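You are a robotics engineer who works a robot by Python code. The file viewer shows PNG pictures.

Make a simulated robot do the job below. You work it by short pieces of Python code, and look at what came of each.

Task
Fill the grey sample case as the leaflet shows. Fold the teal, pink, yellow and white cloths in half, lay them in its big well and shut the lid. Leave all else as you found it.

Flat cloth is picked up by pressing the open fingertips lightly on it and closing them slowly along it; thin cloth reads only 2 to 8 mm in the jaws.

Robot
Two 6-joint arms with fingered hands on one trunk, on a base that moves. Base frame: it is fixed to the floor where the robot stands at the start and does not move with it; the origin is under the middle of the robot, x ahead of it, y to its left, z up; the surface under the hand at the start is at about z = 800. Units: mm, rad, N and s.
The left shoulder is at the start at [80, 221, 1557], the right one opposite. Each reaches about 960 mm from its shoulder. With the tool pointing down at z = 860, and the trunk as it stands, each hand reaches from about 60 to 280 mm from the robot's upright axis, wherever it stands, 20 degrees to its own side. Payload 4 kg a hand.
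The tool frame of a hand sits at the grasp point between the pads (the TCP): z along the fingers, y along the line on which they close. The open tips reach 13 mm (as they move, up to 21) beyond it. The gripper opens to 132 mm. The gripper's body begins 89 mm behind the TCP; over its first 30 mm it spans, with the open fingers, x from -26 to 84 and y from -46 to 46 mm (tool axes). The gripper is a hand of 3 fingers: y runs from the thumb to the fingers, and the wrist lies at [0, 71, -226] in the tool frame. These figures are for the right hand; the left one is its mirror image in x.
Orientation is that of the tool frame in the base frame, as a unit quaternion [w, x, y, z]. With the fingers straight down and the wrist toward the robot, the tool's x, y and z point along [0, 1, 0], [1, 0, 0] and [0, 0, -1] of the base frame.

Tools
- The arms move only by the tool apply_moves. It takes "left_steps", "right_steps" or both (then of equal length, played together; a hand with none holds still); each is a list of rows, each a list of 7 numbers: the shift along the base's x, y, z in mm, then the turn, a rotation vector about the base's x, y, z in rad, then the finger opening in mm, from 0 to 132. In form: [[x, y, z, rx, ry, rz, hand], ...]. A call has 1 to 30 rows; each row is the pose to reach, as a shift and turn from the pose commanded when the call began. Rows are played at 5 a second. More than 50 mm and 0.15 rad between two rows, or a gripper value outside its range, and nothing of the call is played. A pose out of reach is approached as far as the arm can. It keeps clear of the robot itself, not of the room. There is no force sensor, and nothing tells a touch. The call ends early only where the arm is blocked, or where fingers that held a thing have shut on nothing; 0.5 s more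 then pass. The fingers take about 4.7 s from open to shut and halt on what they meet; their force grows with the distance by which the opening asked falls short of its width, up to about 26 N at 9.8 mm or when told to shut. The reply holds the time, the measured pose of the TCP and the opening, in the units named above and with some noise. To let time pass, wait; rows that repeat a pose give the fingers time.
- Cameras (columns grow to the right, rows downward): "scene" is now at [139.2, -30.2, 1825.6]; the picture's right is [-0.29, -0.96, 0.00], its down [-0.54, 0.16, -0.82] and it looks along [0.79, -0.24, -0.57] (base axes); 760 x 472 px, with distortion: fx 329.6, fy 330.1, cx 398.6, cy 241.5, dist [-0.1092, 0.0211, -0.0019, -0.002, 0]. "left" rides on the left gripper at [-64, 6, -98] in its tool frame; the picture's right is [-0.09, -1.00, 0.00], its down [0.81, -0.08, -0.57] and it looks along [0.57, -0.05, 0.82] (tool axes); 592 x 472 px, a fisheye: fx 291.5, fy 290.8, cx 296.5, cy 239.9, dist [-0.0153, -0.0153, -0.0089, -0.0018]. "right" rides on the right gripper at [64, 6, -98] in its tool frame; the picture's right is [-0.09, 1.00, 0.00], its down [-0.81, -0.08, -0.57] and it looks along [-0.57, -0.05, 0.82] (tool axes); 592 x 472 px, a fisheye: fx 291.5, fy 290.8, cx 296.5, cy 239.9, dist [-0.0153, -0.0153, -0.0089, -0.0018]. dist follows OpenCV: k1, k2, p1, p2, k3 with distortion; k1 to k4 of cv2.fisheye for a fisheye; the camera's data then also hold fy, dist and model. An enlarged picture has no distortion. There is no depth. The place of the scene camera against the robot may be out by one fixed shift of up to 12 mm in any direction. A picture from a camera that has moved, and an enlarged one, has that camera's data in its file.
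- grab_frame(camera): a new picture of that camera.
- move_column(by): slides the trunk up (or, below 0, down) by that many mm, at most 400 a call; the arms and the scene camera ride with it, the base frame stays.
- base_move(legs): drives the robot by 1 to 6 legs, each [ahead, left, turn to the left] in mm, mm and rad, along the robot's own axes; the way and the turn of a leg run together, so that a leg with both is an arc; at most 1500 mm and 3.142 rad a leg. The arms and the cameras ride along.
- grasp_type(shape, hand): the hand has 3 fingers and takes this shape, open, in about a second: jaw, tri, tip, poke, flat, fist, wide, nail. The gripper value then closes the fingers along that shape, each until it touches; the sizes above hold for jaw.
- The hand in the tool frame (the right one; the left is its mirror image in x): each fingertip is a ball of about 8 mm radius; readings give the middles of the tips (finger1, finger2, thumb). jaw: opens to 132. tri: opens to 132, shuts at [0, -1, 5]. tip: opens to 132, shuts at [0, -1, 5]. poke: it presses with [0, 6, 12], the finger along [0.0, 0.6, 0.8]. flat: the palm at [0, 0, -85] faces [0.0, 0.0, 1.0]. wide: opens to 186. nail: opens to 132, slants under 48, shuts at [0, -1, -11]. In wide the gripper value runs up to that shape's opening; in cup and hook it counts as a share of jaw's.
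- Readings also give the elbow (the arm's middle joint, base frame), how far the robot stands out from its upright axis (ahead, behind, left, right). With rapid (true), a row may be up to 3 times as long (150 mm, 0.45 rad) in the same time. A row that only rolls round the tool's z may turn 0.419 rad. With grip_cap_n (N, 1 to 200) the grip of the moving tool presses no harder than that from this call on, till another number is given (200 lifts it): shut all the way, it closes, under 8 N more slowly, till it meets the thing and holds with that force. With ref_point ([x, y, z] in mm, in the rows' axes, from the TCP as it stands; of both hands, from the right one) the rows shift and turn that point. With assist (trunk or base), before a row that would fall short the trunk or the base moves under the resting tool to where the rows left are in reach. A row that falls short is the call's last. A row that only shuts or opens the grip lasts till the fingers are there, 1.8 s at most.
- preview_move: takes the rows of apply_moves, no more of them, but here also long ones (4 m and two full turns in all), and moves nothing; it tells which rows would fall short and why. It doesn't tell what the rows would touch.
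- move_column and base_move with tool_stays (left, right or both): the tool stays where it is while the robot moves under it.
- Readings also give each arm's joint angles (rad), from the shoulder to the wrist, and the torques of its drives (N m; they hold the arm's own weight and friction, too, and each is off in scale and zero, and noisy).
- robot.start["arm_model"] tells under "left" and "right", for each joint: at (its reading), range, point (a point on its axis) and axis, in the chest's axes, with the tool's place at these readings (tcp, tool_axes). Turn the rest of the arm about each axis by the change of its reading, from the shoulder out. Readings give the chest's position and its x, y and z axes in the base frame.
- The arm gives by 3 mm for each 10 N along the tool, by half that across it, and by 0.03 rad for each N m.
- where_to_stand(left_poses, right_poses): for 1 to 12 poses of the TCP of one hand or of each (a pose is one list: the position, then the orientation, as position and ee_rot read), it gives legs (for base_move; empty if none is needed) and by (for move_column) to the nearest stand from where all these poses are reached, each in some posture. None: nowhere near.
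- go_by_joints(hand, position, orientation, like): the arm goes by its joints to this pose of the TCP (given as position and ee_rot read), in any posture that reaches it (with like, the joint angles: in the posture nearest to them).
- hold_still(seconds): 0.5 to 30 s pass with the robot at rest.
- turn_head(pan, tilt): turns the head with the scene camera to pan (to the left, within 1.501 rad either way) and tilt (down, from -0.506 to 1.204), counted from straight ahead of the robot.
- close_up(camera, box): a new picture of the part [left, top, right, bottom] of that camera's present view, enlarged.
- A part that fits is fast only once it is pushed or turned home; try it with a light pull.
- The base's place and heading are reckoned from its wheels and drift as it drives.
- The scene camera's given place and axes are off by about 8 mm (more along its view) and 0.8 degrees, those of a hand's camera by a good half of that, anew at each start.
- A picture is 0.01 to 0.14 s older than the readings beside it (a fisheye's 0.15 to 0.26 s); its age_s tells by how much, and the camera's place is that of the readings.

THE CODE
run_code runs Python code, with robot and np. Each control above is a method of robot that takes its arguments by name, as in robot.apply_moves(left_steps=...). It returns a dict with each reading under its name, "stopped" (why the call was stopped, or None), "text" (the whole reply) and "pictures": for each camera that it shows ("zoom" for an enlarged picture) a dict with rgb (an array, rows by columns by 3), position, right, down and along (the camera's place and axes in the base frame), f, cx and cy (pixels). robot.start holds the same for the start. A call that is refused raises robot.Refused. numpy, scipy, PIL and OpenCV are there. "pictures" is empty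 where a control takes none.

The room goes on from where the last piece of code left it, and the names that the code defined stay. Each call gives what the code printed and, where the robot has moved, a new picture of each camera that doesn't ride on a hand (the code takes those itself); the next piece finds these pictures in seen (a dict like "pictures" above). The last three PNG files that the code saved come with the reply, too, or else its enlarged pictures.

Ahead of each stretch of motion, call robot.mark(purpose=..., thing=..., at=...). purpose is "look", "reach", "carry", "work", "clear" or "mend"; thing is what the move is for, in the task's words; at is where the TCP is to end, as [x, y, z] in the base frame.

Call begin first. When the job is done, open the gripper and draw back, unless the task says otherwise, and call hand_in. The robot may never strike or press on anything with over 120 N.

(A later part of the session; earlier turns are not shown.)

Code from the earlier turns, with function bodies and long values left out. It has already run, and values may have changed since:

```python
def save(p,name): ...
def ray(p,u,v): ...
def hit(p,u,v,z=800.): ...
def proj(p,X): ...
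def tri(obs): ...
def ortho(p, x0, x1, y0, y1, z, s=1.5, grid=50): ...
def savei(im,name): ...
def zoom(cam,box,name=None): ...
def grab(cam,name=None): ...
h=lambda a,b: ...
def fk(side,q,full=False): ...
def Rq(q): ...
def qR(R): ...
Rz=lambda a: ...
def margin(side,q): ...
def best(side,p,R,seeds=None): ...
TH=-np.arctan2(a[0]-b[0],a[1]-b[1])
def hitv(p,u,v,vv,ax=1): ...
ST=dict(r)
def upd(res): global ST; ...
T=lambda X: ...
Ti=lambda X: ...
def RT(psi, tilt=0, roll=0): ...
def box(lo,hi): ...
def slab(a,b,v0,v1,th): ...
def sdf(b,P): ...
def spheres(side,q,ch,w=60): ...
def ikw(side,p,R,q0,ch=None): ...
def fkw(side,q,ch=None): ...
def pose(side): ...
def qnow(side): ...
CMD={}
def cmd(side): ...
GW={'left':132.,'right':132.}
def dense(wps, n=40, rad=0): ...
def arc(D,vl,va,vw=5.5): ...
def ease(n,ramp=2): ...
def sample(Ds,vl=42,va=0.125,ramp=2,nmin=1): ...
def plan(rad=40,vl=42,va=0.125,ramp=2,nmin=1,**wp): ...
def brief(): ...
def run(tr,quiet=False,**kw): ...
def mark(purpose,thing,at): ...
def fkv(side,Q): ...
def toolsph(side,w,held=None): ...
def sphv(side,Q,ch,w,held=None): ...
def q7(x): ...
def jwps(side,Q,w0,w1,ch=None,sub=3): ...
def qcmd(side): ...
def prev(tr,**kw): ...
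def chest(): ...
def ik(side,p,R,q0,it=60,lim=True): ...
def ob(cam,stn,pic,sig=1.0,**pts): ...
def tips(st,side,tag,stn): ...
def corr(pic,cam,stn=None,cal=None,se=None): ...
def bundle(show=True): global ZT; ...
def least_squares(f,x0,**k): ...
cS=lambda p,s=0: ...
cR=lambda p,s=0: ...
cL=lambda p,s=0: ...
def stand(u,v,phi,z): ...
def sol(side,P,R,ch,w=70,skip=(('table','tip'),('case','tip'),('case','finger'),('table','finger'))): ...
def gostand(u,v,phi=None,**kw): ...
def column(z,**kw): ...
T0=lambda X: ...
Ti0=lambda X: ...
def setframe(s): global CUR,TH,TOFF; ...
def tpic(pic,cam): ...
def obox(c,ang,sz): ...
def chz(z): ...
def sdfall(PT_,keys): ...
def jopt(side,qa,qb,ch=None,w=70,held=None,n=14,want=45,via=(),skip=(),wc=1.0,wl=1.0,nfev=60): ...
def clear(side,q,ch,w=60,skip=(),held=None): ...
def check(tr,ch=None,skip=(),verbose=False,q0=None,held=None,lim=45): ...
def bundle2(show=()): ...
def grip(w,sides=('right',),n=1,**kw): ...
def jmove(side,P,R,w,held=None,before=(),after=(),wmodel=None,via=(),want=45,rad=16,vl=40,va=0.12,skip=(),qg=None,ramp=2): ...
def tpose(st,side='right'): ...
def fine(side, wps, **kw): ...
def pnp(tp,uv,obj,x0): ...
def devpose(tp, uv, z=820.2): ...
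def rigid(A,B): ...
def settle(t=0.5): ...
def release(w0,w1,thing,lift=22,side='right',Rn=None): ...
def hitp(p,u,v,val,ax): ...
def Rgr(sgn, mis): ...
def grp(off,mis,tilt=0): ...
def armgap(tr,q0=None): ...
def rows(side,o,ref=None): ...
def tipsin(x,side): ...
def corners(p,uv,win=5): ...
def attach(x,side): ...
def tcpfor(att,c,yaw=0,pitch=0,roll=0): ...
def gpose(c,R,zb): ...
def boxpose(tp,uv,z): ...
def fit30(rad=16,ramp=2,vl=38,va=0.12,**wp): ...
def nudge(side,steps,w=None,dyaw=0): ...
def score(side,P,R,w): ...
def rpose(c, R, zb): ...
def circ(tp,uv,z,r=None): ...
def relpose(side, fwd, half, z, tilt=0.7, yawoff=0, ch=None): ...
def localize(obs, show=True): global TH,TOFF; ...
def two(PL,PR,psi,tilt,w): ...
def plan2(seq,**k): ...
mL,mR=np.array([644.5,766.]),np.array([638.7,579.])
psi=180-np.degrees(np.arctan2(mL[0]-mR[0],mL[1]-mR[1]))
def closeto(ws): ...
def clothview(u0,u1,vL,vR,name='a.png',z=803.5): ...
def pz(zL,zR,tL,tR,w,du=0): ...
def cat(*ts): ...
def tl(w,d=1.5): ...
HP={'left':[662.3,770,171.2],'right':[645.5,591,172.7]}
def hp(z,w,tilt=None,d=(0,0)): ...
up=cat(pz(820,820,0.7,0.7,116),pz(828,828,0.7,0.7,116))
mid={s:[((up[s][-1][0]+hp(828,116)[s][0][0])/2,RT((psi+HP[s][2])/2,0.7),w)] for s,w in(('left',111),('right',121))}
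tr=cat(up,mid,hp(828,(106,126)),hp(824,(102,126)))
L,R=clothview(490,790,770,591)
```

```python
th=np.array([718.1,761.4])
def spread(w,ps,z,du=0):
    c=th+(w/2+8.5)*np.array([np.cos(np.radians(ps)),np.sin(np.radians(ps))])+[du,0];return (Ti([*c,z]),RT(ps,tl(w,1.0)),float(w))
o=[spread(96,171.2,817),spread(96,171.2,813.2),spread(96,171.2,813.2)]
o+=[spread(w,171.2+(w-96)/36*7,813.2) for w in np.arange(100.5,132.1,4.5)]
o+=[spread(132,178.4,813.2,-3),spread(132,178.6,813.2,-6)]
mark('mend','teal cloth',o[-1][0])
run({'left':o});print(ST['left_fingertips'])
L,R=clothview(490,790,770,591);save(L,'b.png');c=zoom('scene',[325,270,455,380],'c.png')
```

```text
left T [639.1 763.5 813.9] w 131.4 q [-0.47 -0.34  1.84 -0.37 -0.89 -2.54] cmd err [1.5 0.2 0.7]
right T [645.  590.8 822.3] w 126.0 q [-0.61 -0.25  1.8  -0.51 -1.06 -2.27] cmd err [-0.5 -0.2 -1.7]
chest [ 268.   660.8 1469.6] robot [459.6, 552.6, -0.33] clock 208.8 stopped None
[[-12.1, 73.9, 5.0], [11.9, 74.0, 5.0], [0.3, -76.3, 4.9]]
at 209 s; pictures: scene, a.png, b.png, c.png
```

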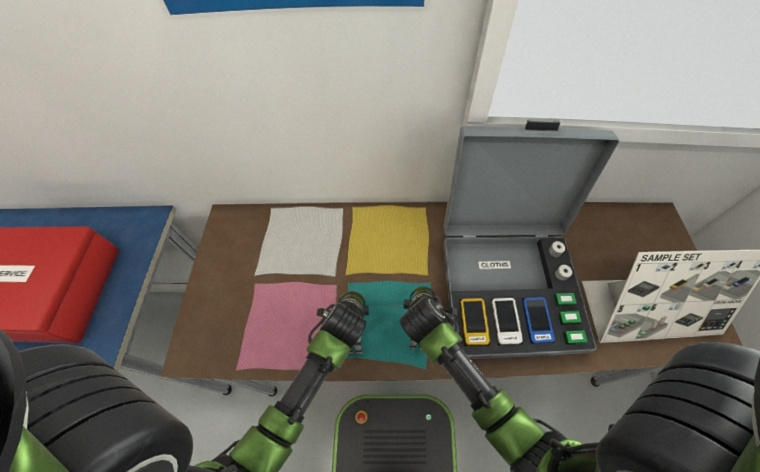

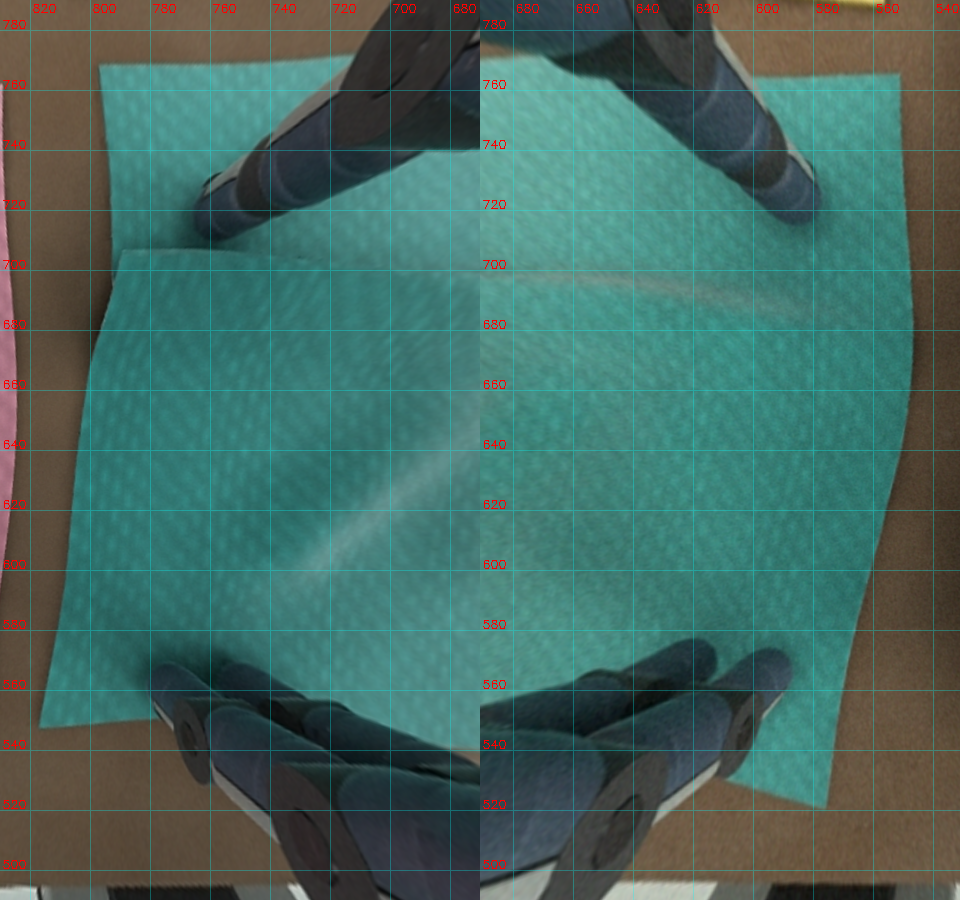

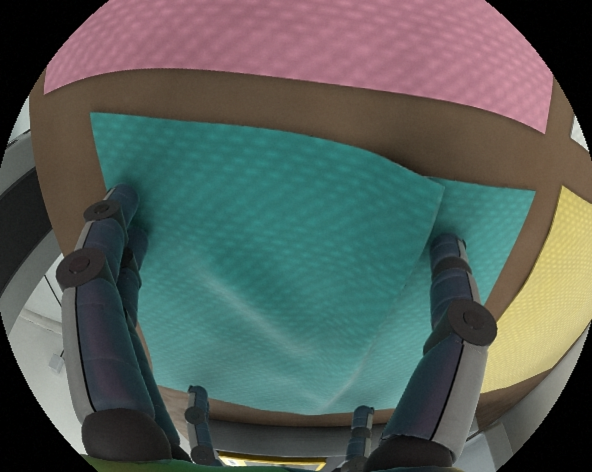

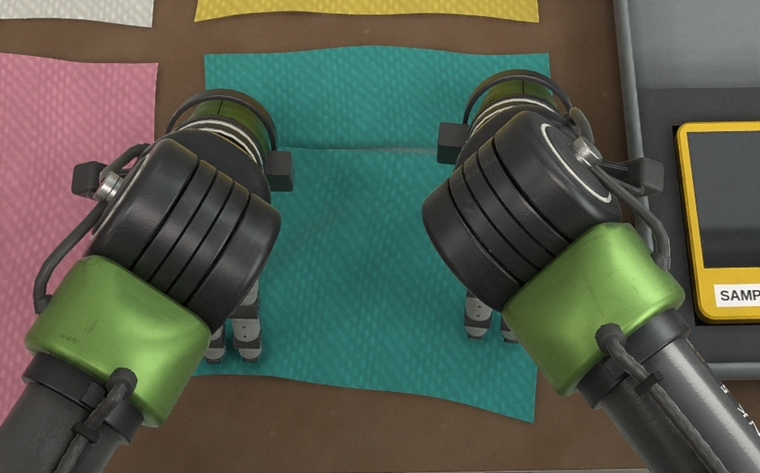

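```python
HP={'left':[659.5,770,172],'right':[647,591,173]}
pl_,Rl_=cmd('left')
o=[(pl_+[0,0,7],Rl_,132.)]
for f,w in zip((0.15,0.3,0.45,0.6,0.75,0.9,1,1),(127,122,117,112,107,102,97,97)):
    a=hp(822,w)['left'][0];o.append((a[0]*f+(pl_+[0,0,9])*(1-f),RT(178.6+(172-178.6)*f,0.7),w))
orr=[hp(822,w)['right'][0] for w in(126,122,118,114,114,114,114,114,114)]
tr=cat({'left':o,'right':orr},hp(817,(97,114)),hp(813,(97,114)))
run(tr)
mark('work','teal cloth',tr['right'][-1][0])
n=16
tr=cat(*[hp(813,(97-(97-44)*k/n,114-(114-44)*k/n)) for k in range(1,n+1)])
run(tr);print(ST['left_fingertips'],ST['right_fingertips'])
L,R=clothview(490,790,770,591);save(L,'b.png');save(R,'c.png')
```

```text
left T [659.2 770.1 814.5] w 95.4 q [-0.38 -0.3   1.81 -0.21 -0.84 -2.8 ] cmd err [-0.3  0.1  1.5]
right T [645.9 591.  813.2] w 113.0 q [-0.61 -0.25  1.76 -0.52 -1.03 -2.25] cmd err [-1.1  0.   0.2]
chest [ 266.7  660.6 1469.8] robot [459.6, 552.6, -0.33] clock 211.6 stopped None
left T [659.8 770.1 814. ] w 37.4 q [-0.38 -0.3   1.81 -0.21 -0.86 -2.81] cmd err [0.3 0.1 1. ]
right T [646.3 591.3 814.3] w 44.3 q [-0.6  -0.24  1.76 -0.49 -1.04 -2.28] cmd err [-0.7  0.3  1.3]
chest [ 266.9  660.8 1469.7] robot [459.6, 552.5, -0.33] clock 221.2 stopped None
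[[-11.7, 26.4, 3.3], [11.7, 25.3, 4.0], [0.4, -22.3, 2.1]] [[11.6, 31.7, 5.0], [-12.6, 31.9, 4.8], [0.3, -27.0, 2.9]]
at 221 s; pictures: scene, a.png, b.png, c.png
```

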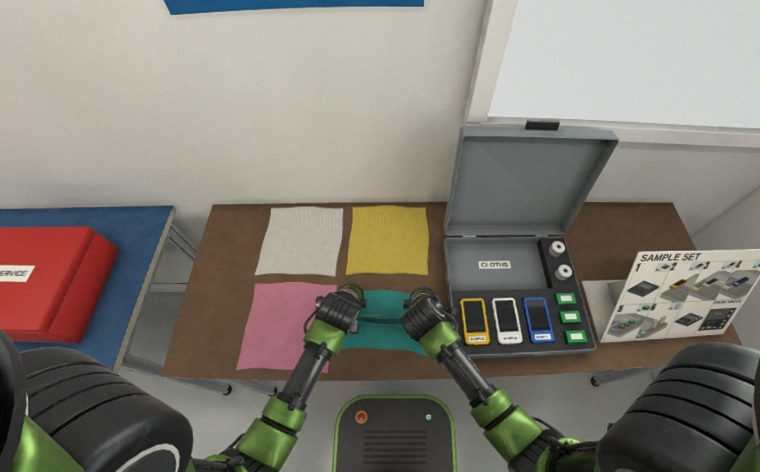

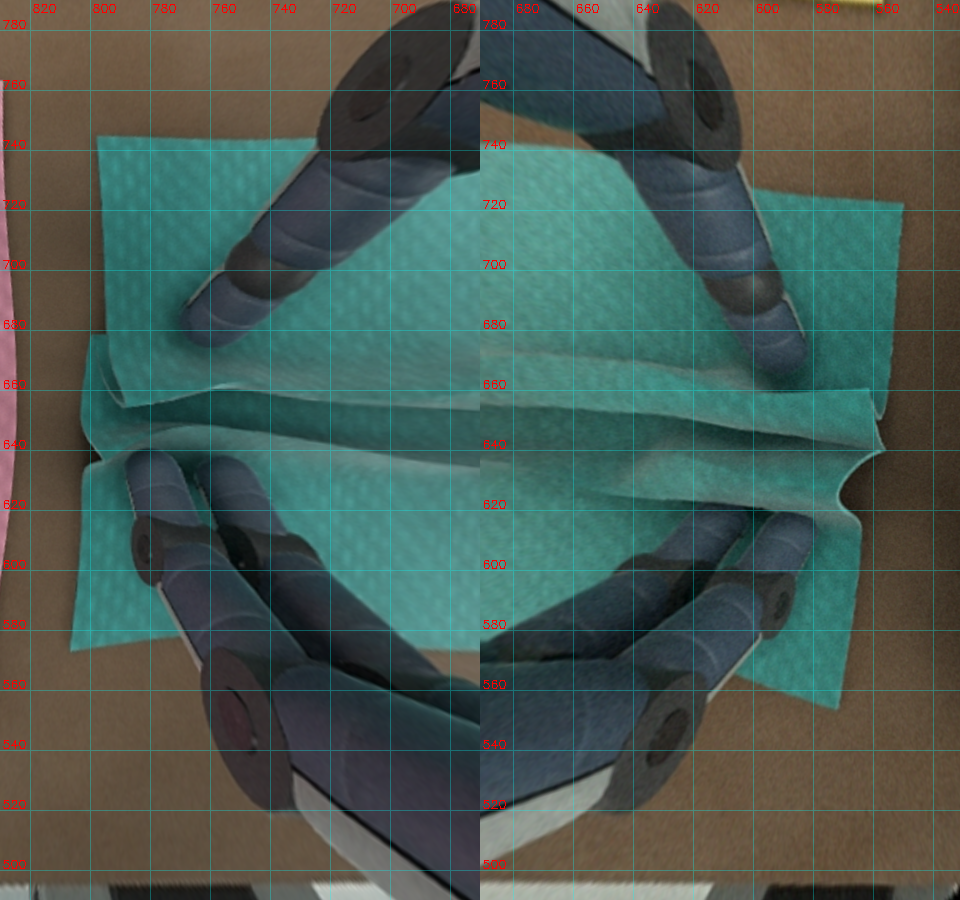

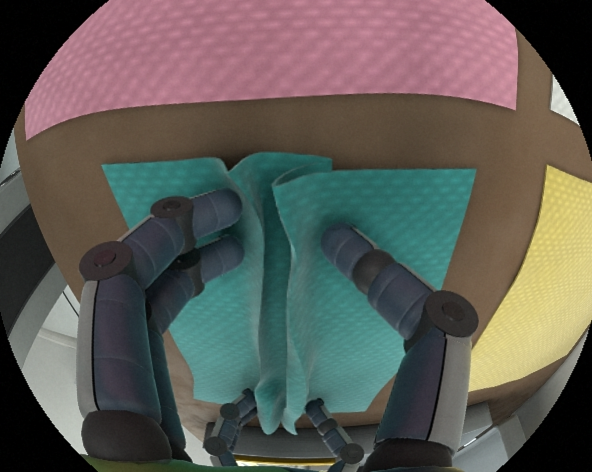

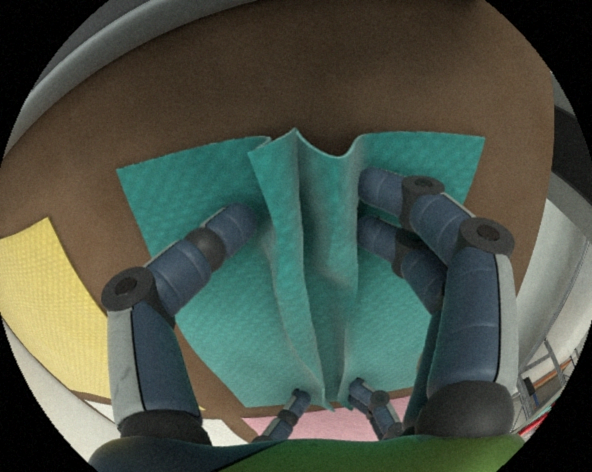

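```python
mark('mend','teal cloth',cmd('right')[0])
n=14;o=[]
for k in range(1,n+1):
    f=k/n;wL=40+(132-40)*f;wR=44+(126-44)*f
    HP={'left':[659.5-14*max(0,f-0.55)/0.45,770-4*max(0,f-0.55)/0.45,172+5*max(0,f-0.55)/0.45],'right':[647-5*f,591-6*f,173+4*f]}
    t=hp(812.8,(wL,wR));t={s:[(t[s][0][0],RT(HP[s][2],tl(w,0.8)),w)] for s,w in(('left',wL),('right',wR))};o.append(t)
o+=[o[-1]]*2
run(cat(*o));print(ST['left_fingertips'],ST['right_fingertips'])
L,R=clothview(490,790,770,591);save(L,'b.png');save(R,'c.png')
```

```text
left T [645.1 766.1 813.3] w 131.4 q [-0.44 -0.33  1.83 -0.33 -0.87 -2.61] cmd err [-0.4  0.1  0.5]
right T [642.1 585.  814.2] w 126.7 q [-0.59 -0.28  1.79 -0.48 -0.97 -2.34] cmd err [0.1 0.  1.4]
chest [ 267.1  660.8 1469.7] robot [459.6, 552.6, -0.33] clock 225.1 stopped None
[[-12.0, 74.0, 5.4], [11.7, 76.1, 4.4], [0.3, -77.2, 3.2]] [[11.9, 71.3, 6.6], [-12.3, 68.8, 5.9], [0.8, -70.7, 5.0]]
at 225 s; pictures: scene, a.png, b.png, c.png
```

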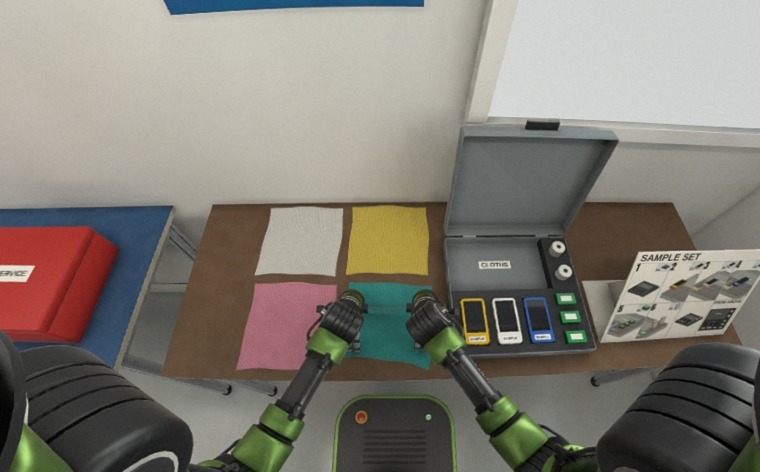

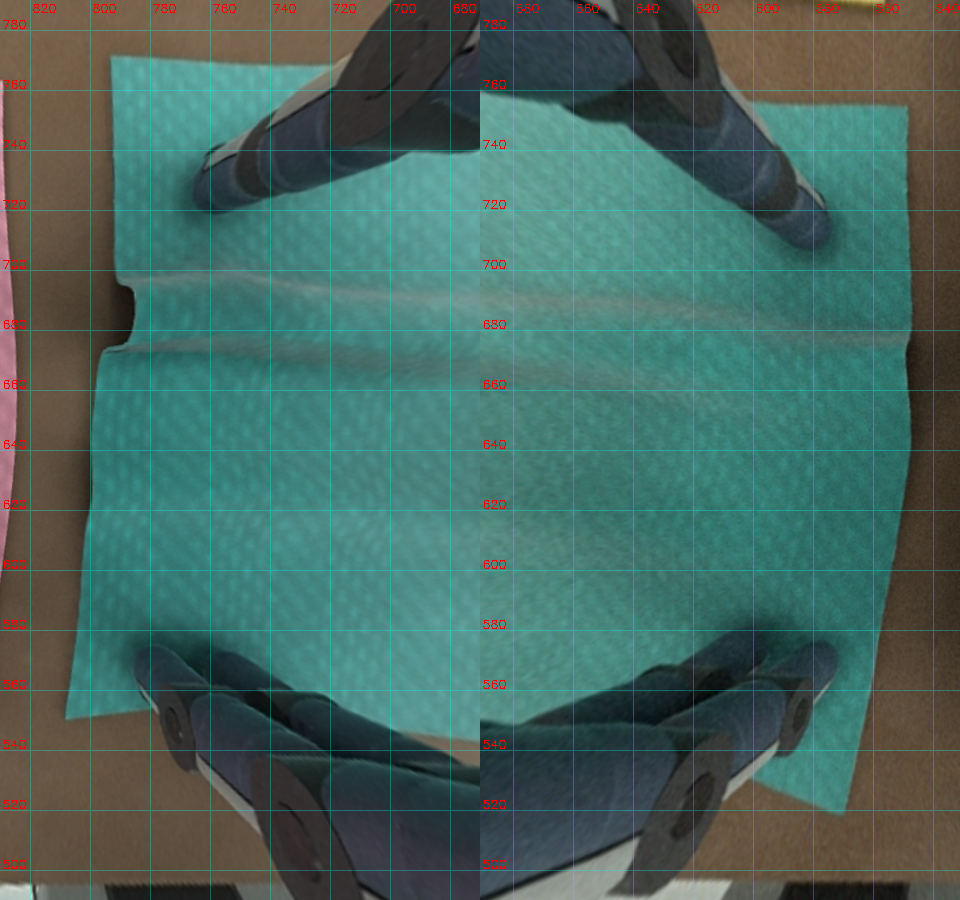

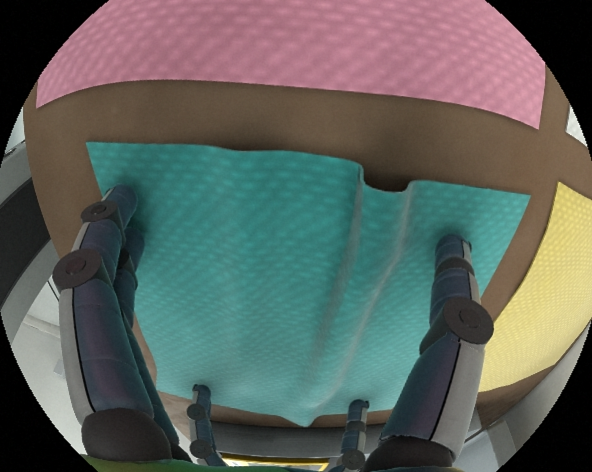

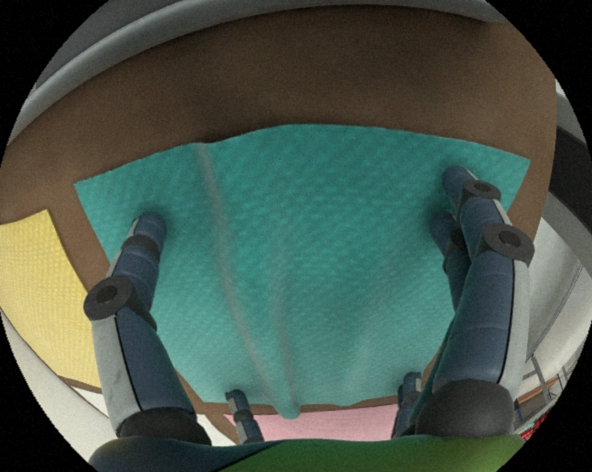

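```python
print(HP, GW, CMD.keys() if hasattr(CMD,'keys') else CMD)
L,R=clothview(500,820,677,677) if False else (None,None)
```

```text
{'left': [645.5, 766.0, 177.0], 'right': [642.0, 585.0, 177.0]} {'left': 132.0, 'right': 126.0} dict_keys(['left', 'right'])
at 225 s; pictures: none, as the robot has not moved
```

```python
S=grab('scene','s.png'); Lp=grab('left','l.png'); Rp=grab('right','r.png')
```

```text
at 225 s; pictures: s.png, l.png, r.png
```

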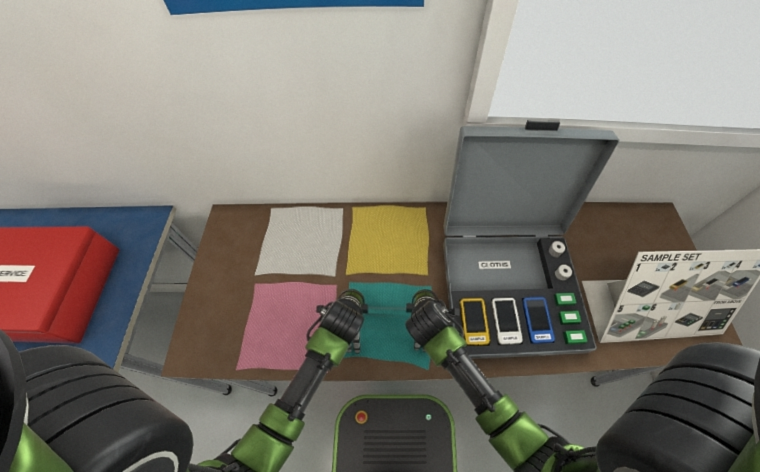

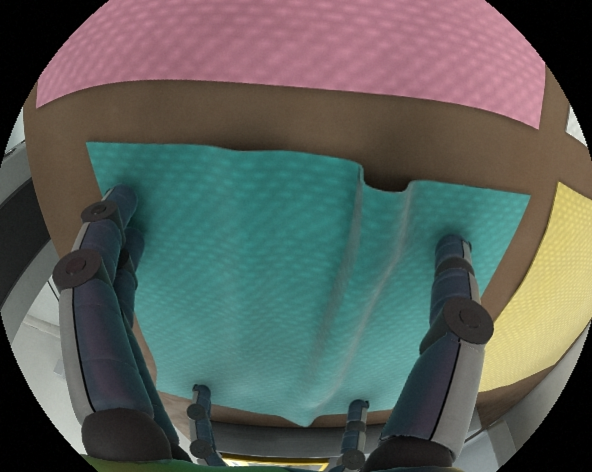

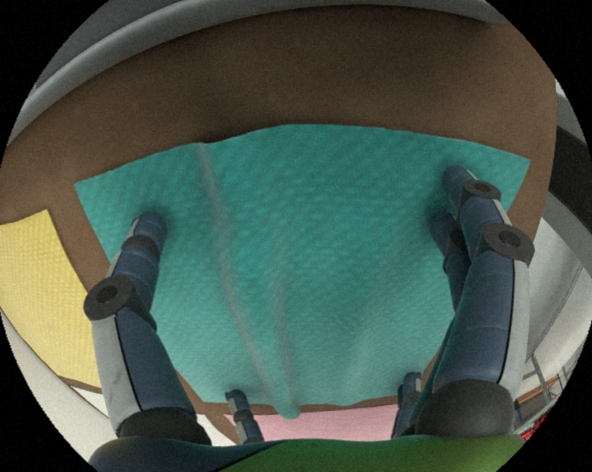

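```python
z=zoom('scene',[590,240,760,350],'z.png')
```

```text
at 225 s; pictures: z.png
```

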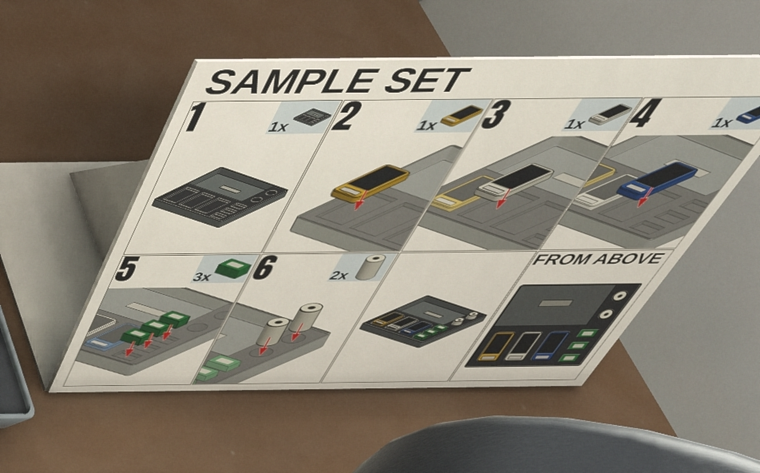

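```python
L=grab('left');R=grab('right')
savei(np.hstack([ortho(tpic(L,'left'),490,810,680,850,803.5,s=2.5,grid=20),ortho(tpic(R,'right'),490,810,520,690,803.5,s=2.5,grid=20)]),'a.png')
brief();print(ST['left_fingertips'],ST['right_fingertips'])
```

```text
left T [645.1 766.1 813.3] w 131.4 q [-0.44 -0.33  1.83 -0.33 -0.87 -2.61] cmd err [-0.4  0.1  0.5]
right T [642.1 585.  814.2] w 126.7 q [-0.59 -0.28  1.79 -0.48 -0.97 -2.34] cmd err [0.1 0.  1.4]
chest [ 267.1  660.8 1469.7] robot [459.6, 552.6, -0.33] clock 225.1 stopped None
[[-12.0, 74.0, 5.4], [11.7, 76.1, 4.4], [0.3, -77.2, 3.2]] [[11.9, 71.3, 6.6], [-12.3, 68.8, 5.9], [0.8, -70.7, 5.0]]
at 225 s; pictures: a.png
```

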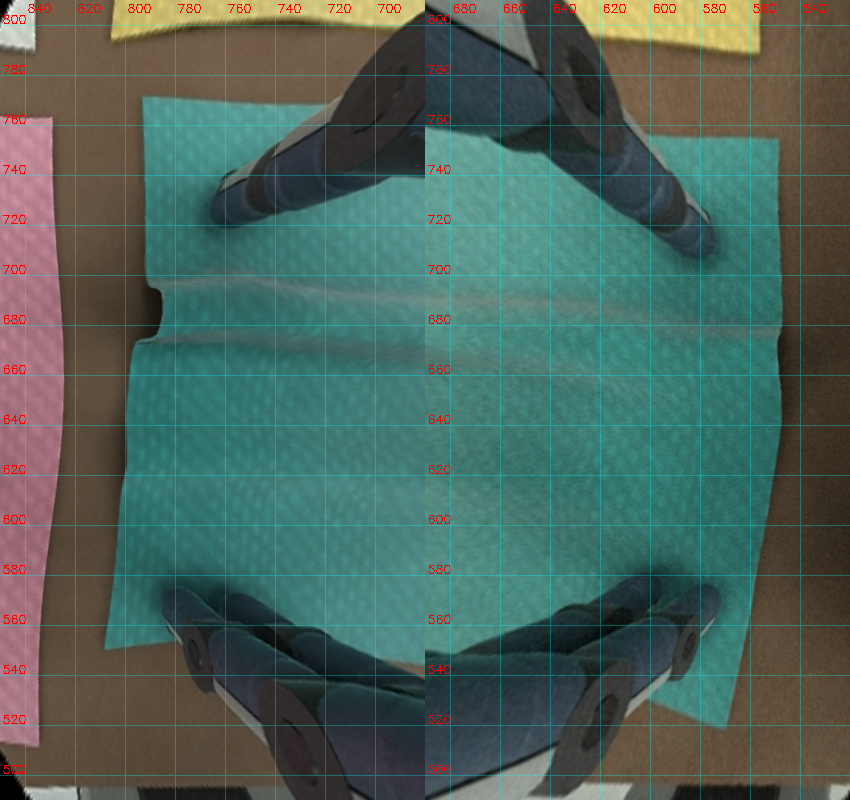

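```python
mark('mend','teal cloth',Ti([615,764,835]))
wp={}
for s,d in (('left',(-33,-3)),('right',(-11,-11))):
    p,R=cmd(s);w=GW[s];tip=np.array([0,w/2+8,5.]);X=p+R@tip
    X[2]=p[2]-5+0.3
    R2=RT(177,-6);p2=X-R2@tip;D=Rz(TH)@np.array([d[0],d[1],0])
    print(s,T(p),T(p2),T(p+R@tip),T(X))
    o=[(p2,R2,w)]
    for f in (0.15,0.36,0.58,0.8,0.95,1.0): o.append((p2+D*f,R2,w))
    o+= [(p2+D+np.array([0,0,6]),R2,w),(p2+D+np.array([0,0,16]),RT(177,-3),w)]
    wp[s]=o
check(wp,skip=(('table','tip'),('table','finger')))
run(wp);settle()
L=grab('left','l.png');R=grab('right','r.png')
savei(np.hstack([ortho(tpic(L,'left'),490,810,680,850,803.5,s=2.5,grid=20),ortho(tpic(R,'right'),490,810,520,690,803.5,s=2.5,grid=20)]),'a.png')
```

```text
left [645.5 766.  812.8] [644.55 766.05 820.81] [571.58 769.87 808.2 ] [571.58 769.87 808.1 ]
right [642.  585.  812.8] [641.06 585.05 820.49] [571.07 588.72 808.2 ] [571.07 588.72 808.1 ]
left 9 rows; ikerr 0.000 margin 0.52 maxdq 0.12 q [-0.55 -0.45  1.96 -0.44 -0.89 -2.46] {}
right 9 rows; ikerr 0.000 margin 0.66 maxdq 0.13 q [-0.61 -0.36  1.9  -0.52 -0.98 -2.32] {}
left T [611.9 763.6 836.5] w 132.1 q [-0.55 -0.44  1.96 -0.44 -0.89 -2.47] cmd err [ 0.3  0.6 -0.3]
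right T [629.7 573.7 834.9] w 127.8 q [-0.61 -0.35  1.9  -0.53 -0.98 -2.32] cmd err [-0.3 -0.4 -1.6]
chest [ 268.   660.8 1469.6] robot [459.6, 552.5, -0.33] clock 227.6 stopped None
at 228 s; pictures: scene, l.png, r.png, a.png
```

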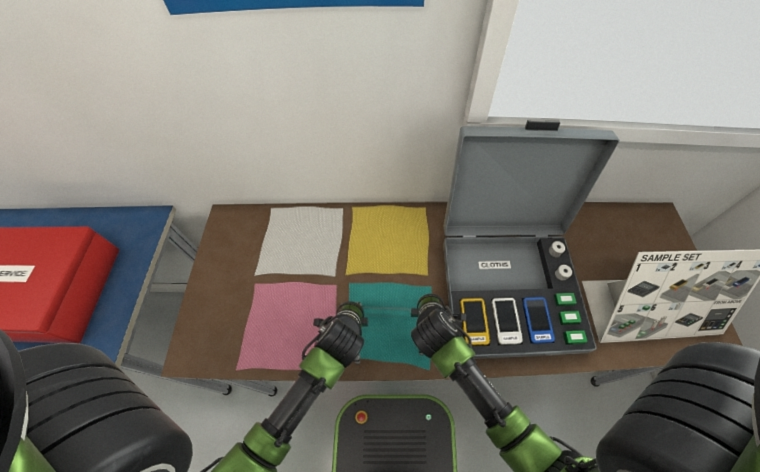

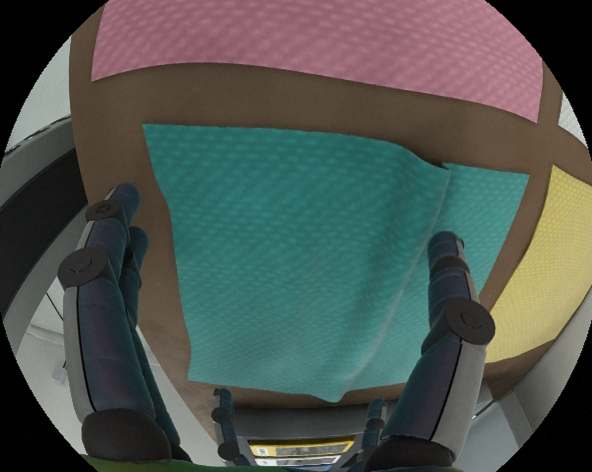

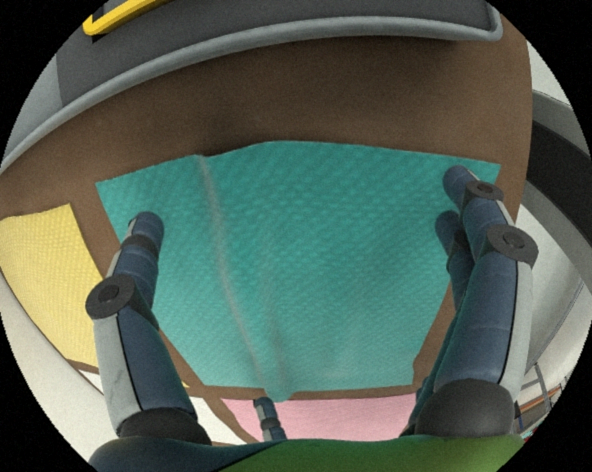

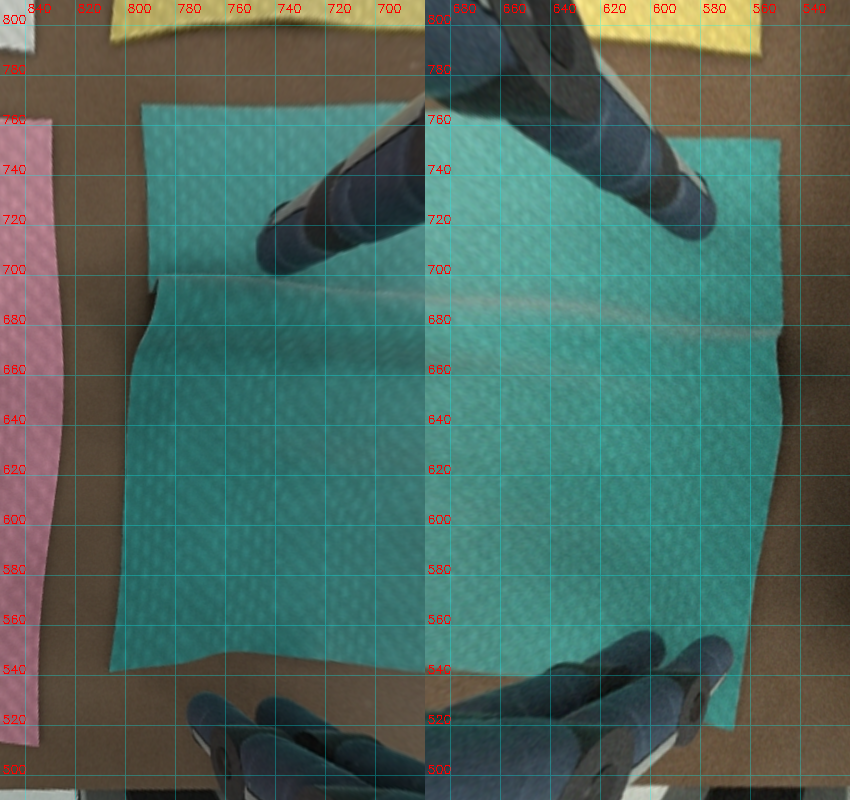

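```python
mark('mend','teal cloth',Ti([648,764,812.5]))
wL,wR=100,112
uL=724-(wL+17)/2; uR=708-(wR+17)/2
def H(s,u,v,z,w,t=None,ps=177): return (Ti([u,v,z]),RT(ps,tl(w,0.8) if t is None else t),float(w))
tr=plan(rad=10,vl=25,left=[H('left',630,763,846,120,-1),H('left',uL,763,842,wL),H('left',uL,763,822,wL)],
        right=[H('right',635,580,843,122,-1),H('right',uR,585,840,wR),H('right',uR,585,822,wR)],nmin=7)
tr['left']+=[H('left',uL,763,815,wL),H('left',uL,763,812.3,wL),H('left',uL,763,812.3,wL)]
tr['right']+=[H('right',uR,585,815,wR),H('right',uR,585,812.5,wR),H('right',uR,585,812.5,wR)]
print(len(tr['left']),[round(x[2]) for x in tr['left']])
run(tr);print(ST['left_fingertips'],ST['right_fingertips'])
L=grab('left','l.png');R=grab('right','r.png')
```

```text
12 [130, 127, 122, 117, 111, 106, 101, 100, 100, 100, 100, 100]
left T [666.2 762.8 814.1] w 97.9 q [-0.42 -0.28  1.79 -0.31 -0.88 -2.65] cmd err [ 0.7 -0.2  1.8]
right T [642.9 584.5 813.5] w 111.2 q [-0.59 -0.27  1.78 -0.48 -0.98 -2.35] cmd err [-0.6 -0.5  1. ]
chest [ 266.9  660.6 1469.7] robot [459.6, 552.6, -0.33] clock 231.1 stopped None
[[-11.8, 58.0, 4.6], [12.6, 56.8, 5.0], [-0.2, -58.5, 4.7]] [[11.8, 63.7, 4.9], [-12.2, 64.1, 5.1], [0.3, -64.9, 3.9]]
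at 231 s; pictures: scene, l.png, r.png
```

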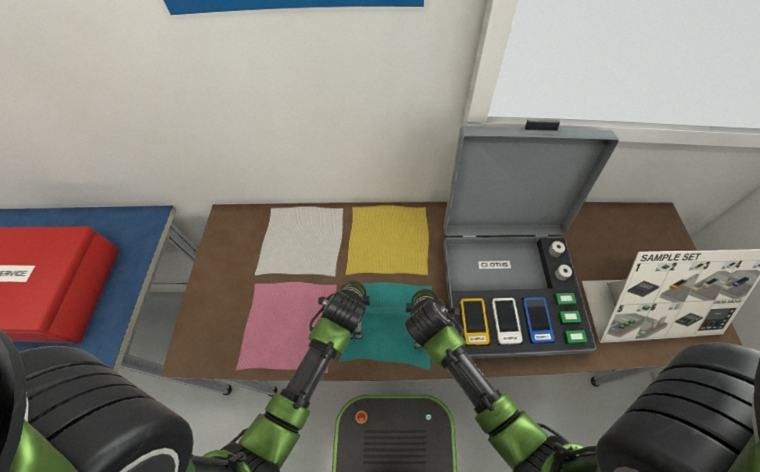

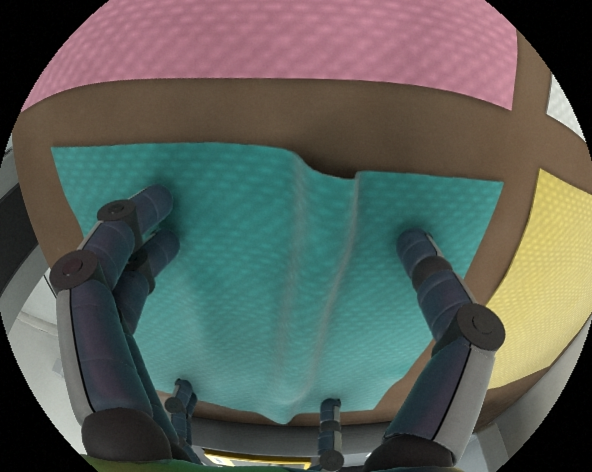

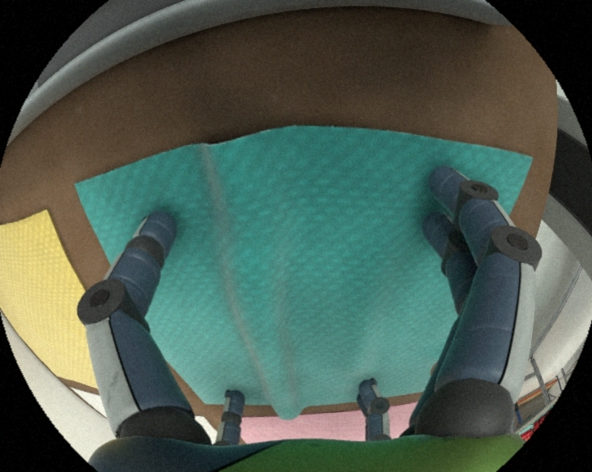

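```python
mark('mend','teal cloth',Ti([655,763,812.5]))
tr={'left':[],'right':[]}
for f in np.linspace(0,1,6)[1:]:
    w=100+32*f;tr['left'].append(H('left',uL-10*f,763,812.2,w))
    w=112+20*f;tr['right'].append(H('right',uR-4*f,585,812.3,w))
tr['left'].append(tr['left'][-1]);tr['right'].append(tr['right'][-1])
run(tr);settle();print(ST['left_fingertips'],ST['right_fingertips'])
L=grab('left','l.png');R=grab('right','r.png')
savei(np.hstack([ortho(tpic(L,'left'),490,810,680,850,803.5,s=2.5,grid=20),ortho(tpic(R,'right'),490,810,520,690,803.5,s=2.5,grid=20)]),'a.png')
```

```text
left T [656.9 762.6 813.4] w 131.8 q [-0.44 -0.3   1.81 -0.33 -0.87 -2.62] cmd err [ 1.4 -0.4  1.2]
right T [640.3 585.5 812.9] w 132.1 q [-0.6  -0.28  1.79 -0.48 -0.98 -2.34] cmd err [0.8 0.5 0.6]
chest [ 267.6  660.7 1469.7] robot [459.6, 552.6, -0.33] clock 233.0 stopped None
[[-12.2, 74.7, 4.3], [11.8, 74.1, 5.5], [0.0, -75.7, 3.4]] [[11.7, 76.5, 3.7], [-12.2, 75.0, 5.4], [0.5, -74.5, 3.3]]
at 233 s; pictures: scene, l.png, r.png, a.png
```

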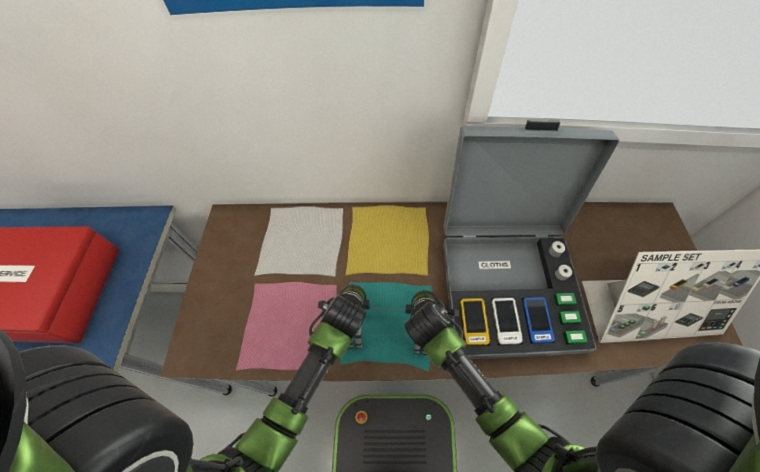

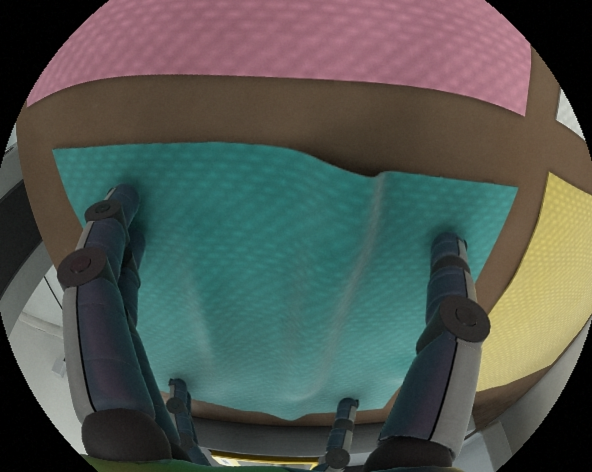

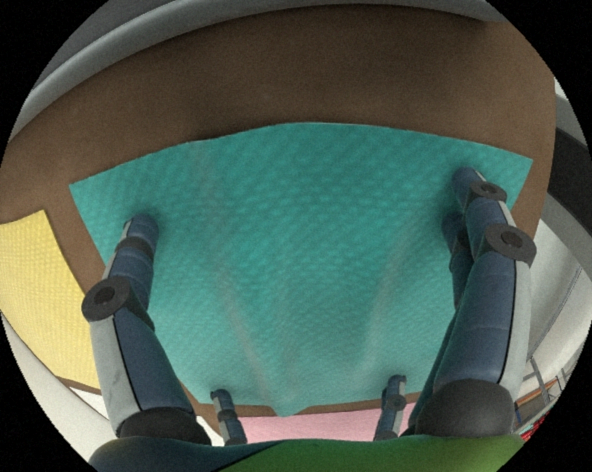

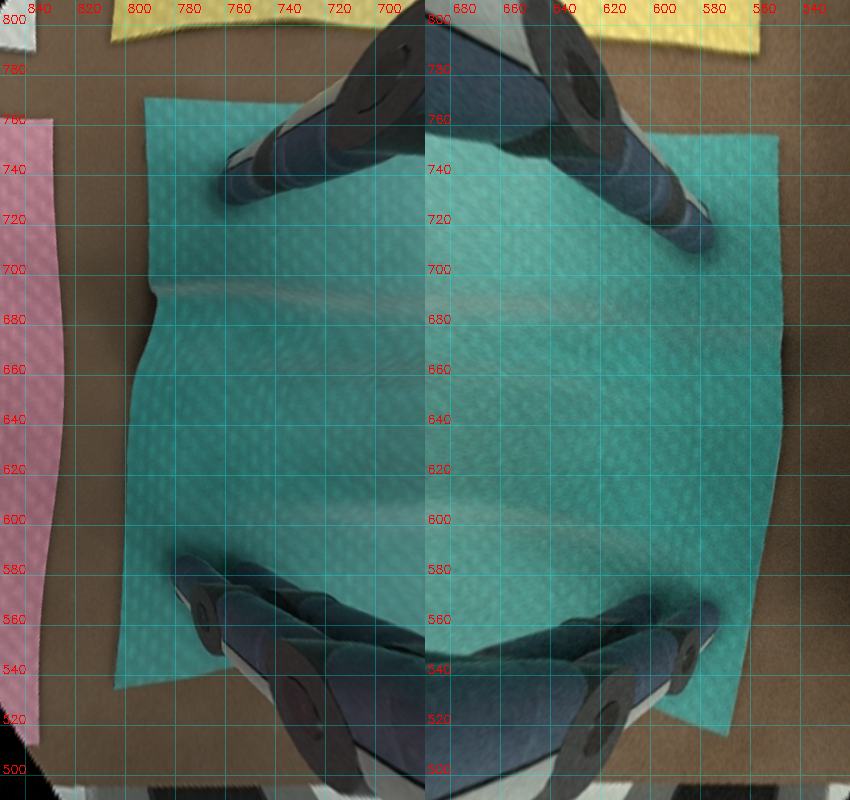

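```python
mark('reach','teal cloth',Ti([655,763,812.6]))
HP={'left':[655.0,763.5,175.0],'right':[637.5,584.5,175.0]}
ws=[132,128,122,116,110,104,98,92,86,80,74,68,62,56,51,48,48,48]
zs=[819,827,832,834,835,835,835,835,835,835,835,834,832,828,823,817,812.6,812.6]
tr=cat(*[hp(z,w) for z,w in zip(zs,ws)])
run(tr);print(ST['left_fingertips'],ST['right_fingertips'])
L=grab('left','l.png');R=grab('right','r.png')
savei(np.hstack([ortho(tpic(L,'left'),490,810,680,850,803.5,s=2.5,grid=20),ortho(tpic(R,'right'),490,810,520,690,803.5,s=2.5,grid=20)]),'a.png')
```

```text
left T [655.2 763.5 814.9] w 47.2 q [-0.42 -0.3   1.81 -0.28 -0.88 -2.68] cmd err [0.2 0.  2.3]
right T [637.  584.1 814.5] w 48.2 q [-0.6  -0.28  1.79 -0.48 -1.01 -2.31] cmd err [-0.5 -0.4  1.9]
chest [ 266.3  660.5 1469.8] robot [459.6, 552.6, -0.33] clock 239.3 stopped None
[[-12.7, 30.1, 5.5], [11.8, 32.9, 4.8], [0.0, -31.3, 4.0]] [[12.0, 32.1, 5.3], [-12.4, 32.6, 4.6], [-0.5, -31.4, 3.7]]
at 239 s; pictures: scene, l.png, r.png, a.png
```

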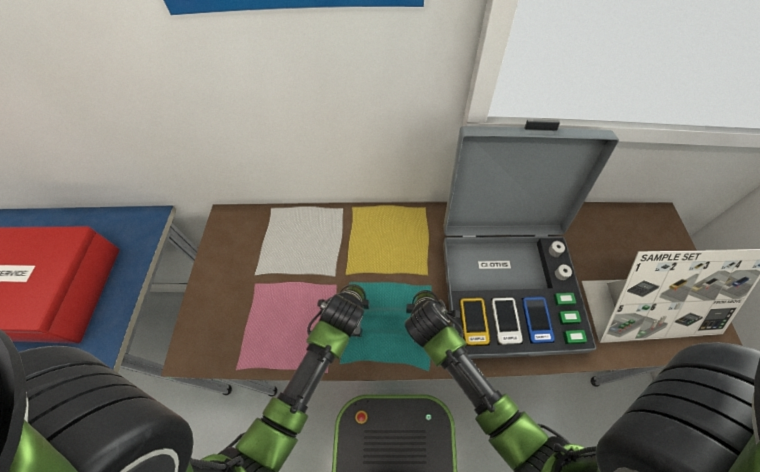

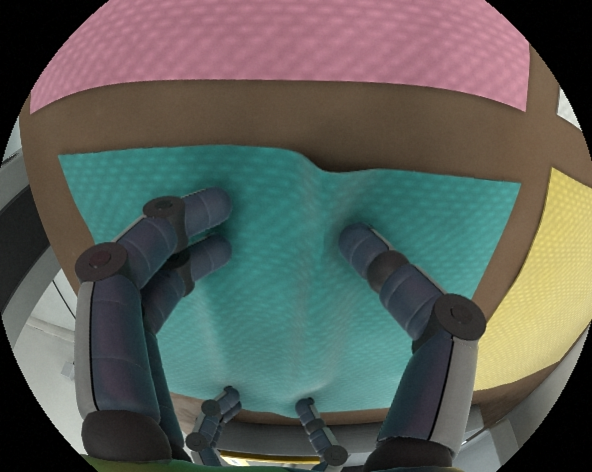

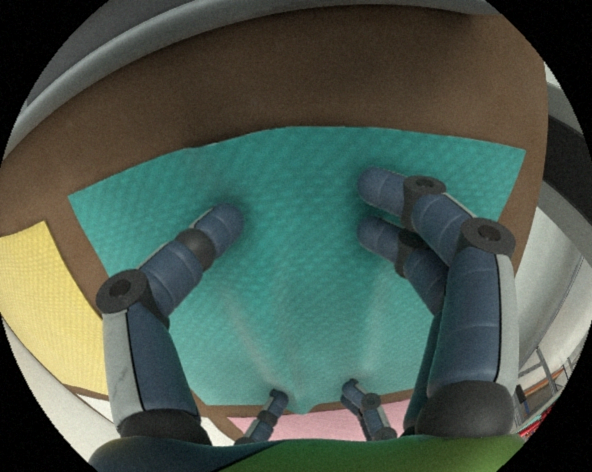

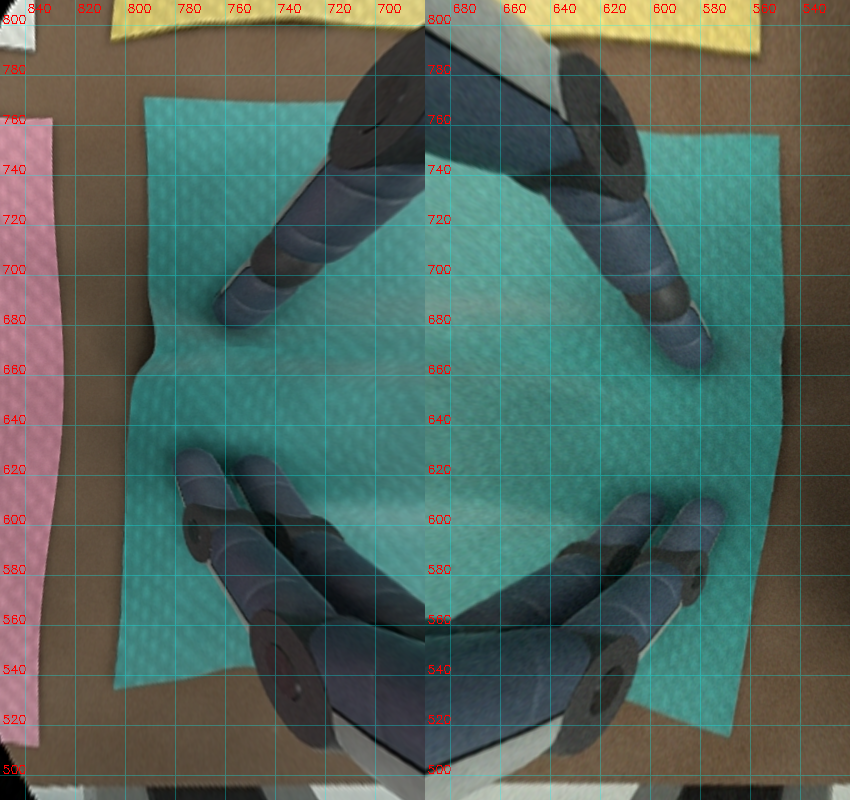

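```python
mark('reach','teal cloth',Ti([655,763,813]))
tr=cat(*[hp(812.9,w) for w in (44.5,41,37.5,34,30.5,27,23.5,20)])
run(tr);print(ST['left_fingertips'],ST['right_fingertips'])
L=grab('left','l.png');R=grab('right','r.png')
savei(np.hstack([ortho(tpic(L,'left'),490,810,680,850,803.5,s=2.5,grid=20),ortho(tpic(R,'right'),490,810,520,690,803.5,s=2.5,grid=20)]),'a.png')
```

```text
left T [656.4 763.  813.7] w 17.6 q [-0.42 -0.29  1.8  -0.27 -0.9  -2.69] cmd err [ 1.4 -0.5  0.8]
right T [636.6 584.5 812.9] w 15.8 q [-0.59 -0.27  1.78 -0.45 -1.02 -2.34] cmd err [-0.9  0.   0. ]
chest [ 267.5  660.7 1469.6] robot [459.6, 552.5, -0.33] clock 241.5 stopped None
[[-11.8, 13.2, 3.4], [12.1, 13.1, 4.0], [0.5, -13.4, 1.7]] [[12.4, 14.5, 3.5], [-12.3, 13.1, 3.8], [0.0, -10.9, 2.0]]
at 242 s; pictures: scene, l.png, r.png, a.png
```

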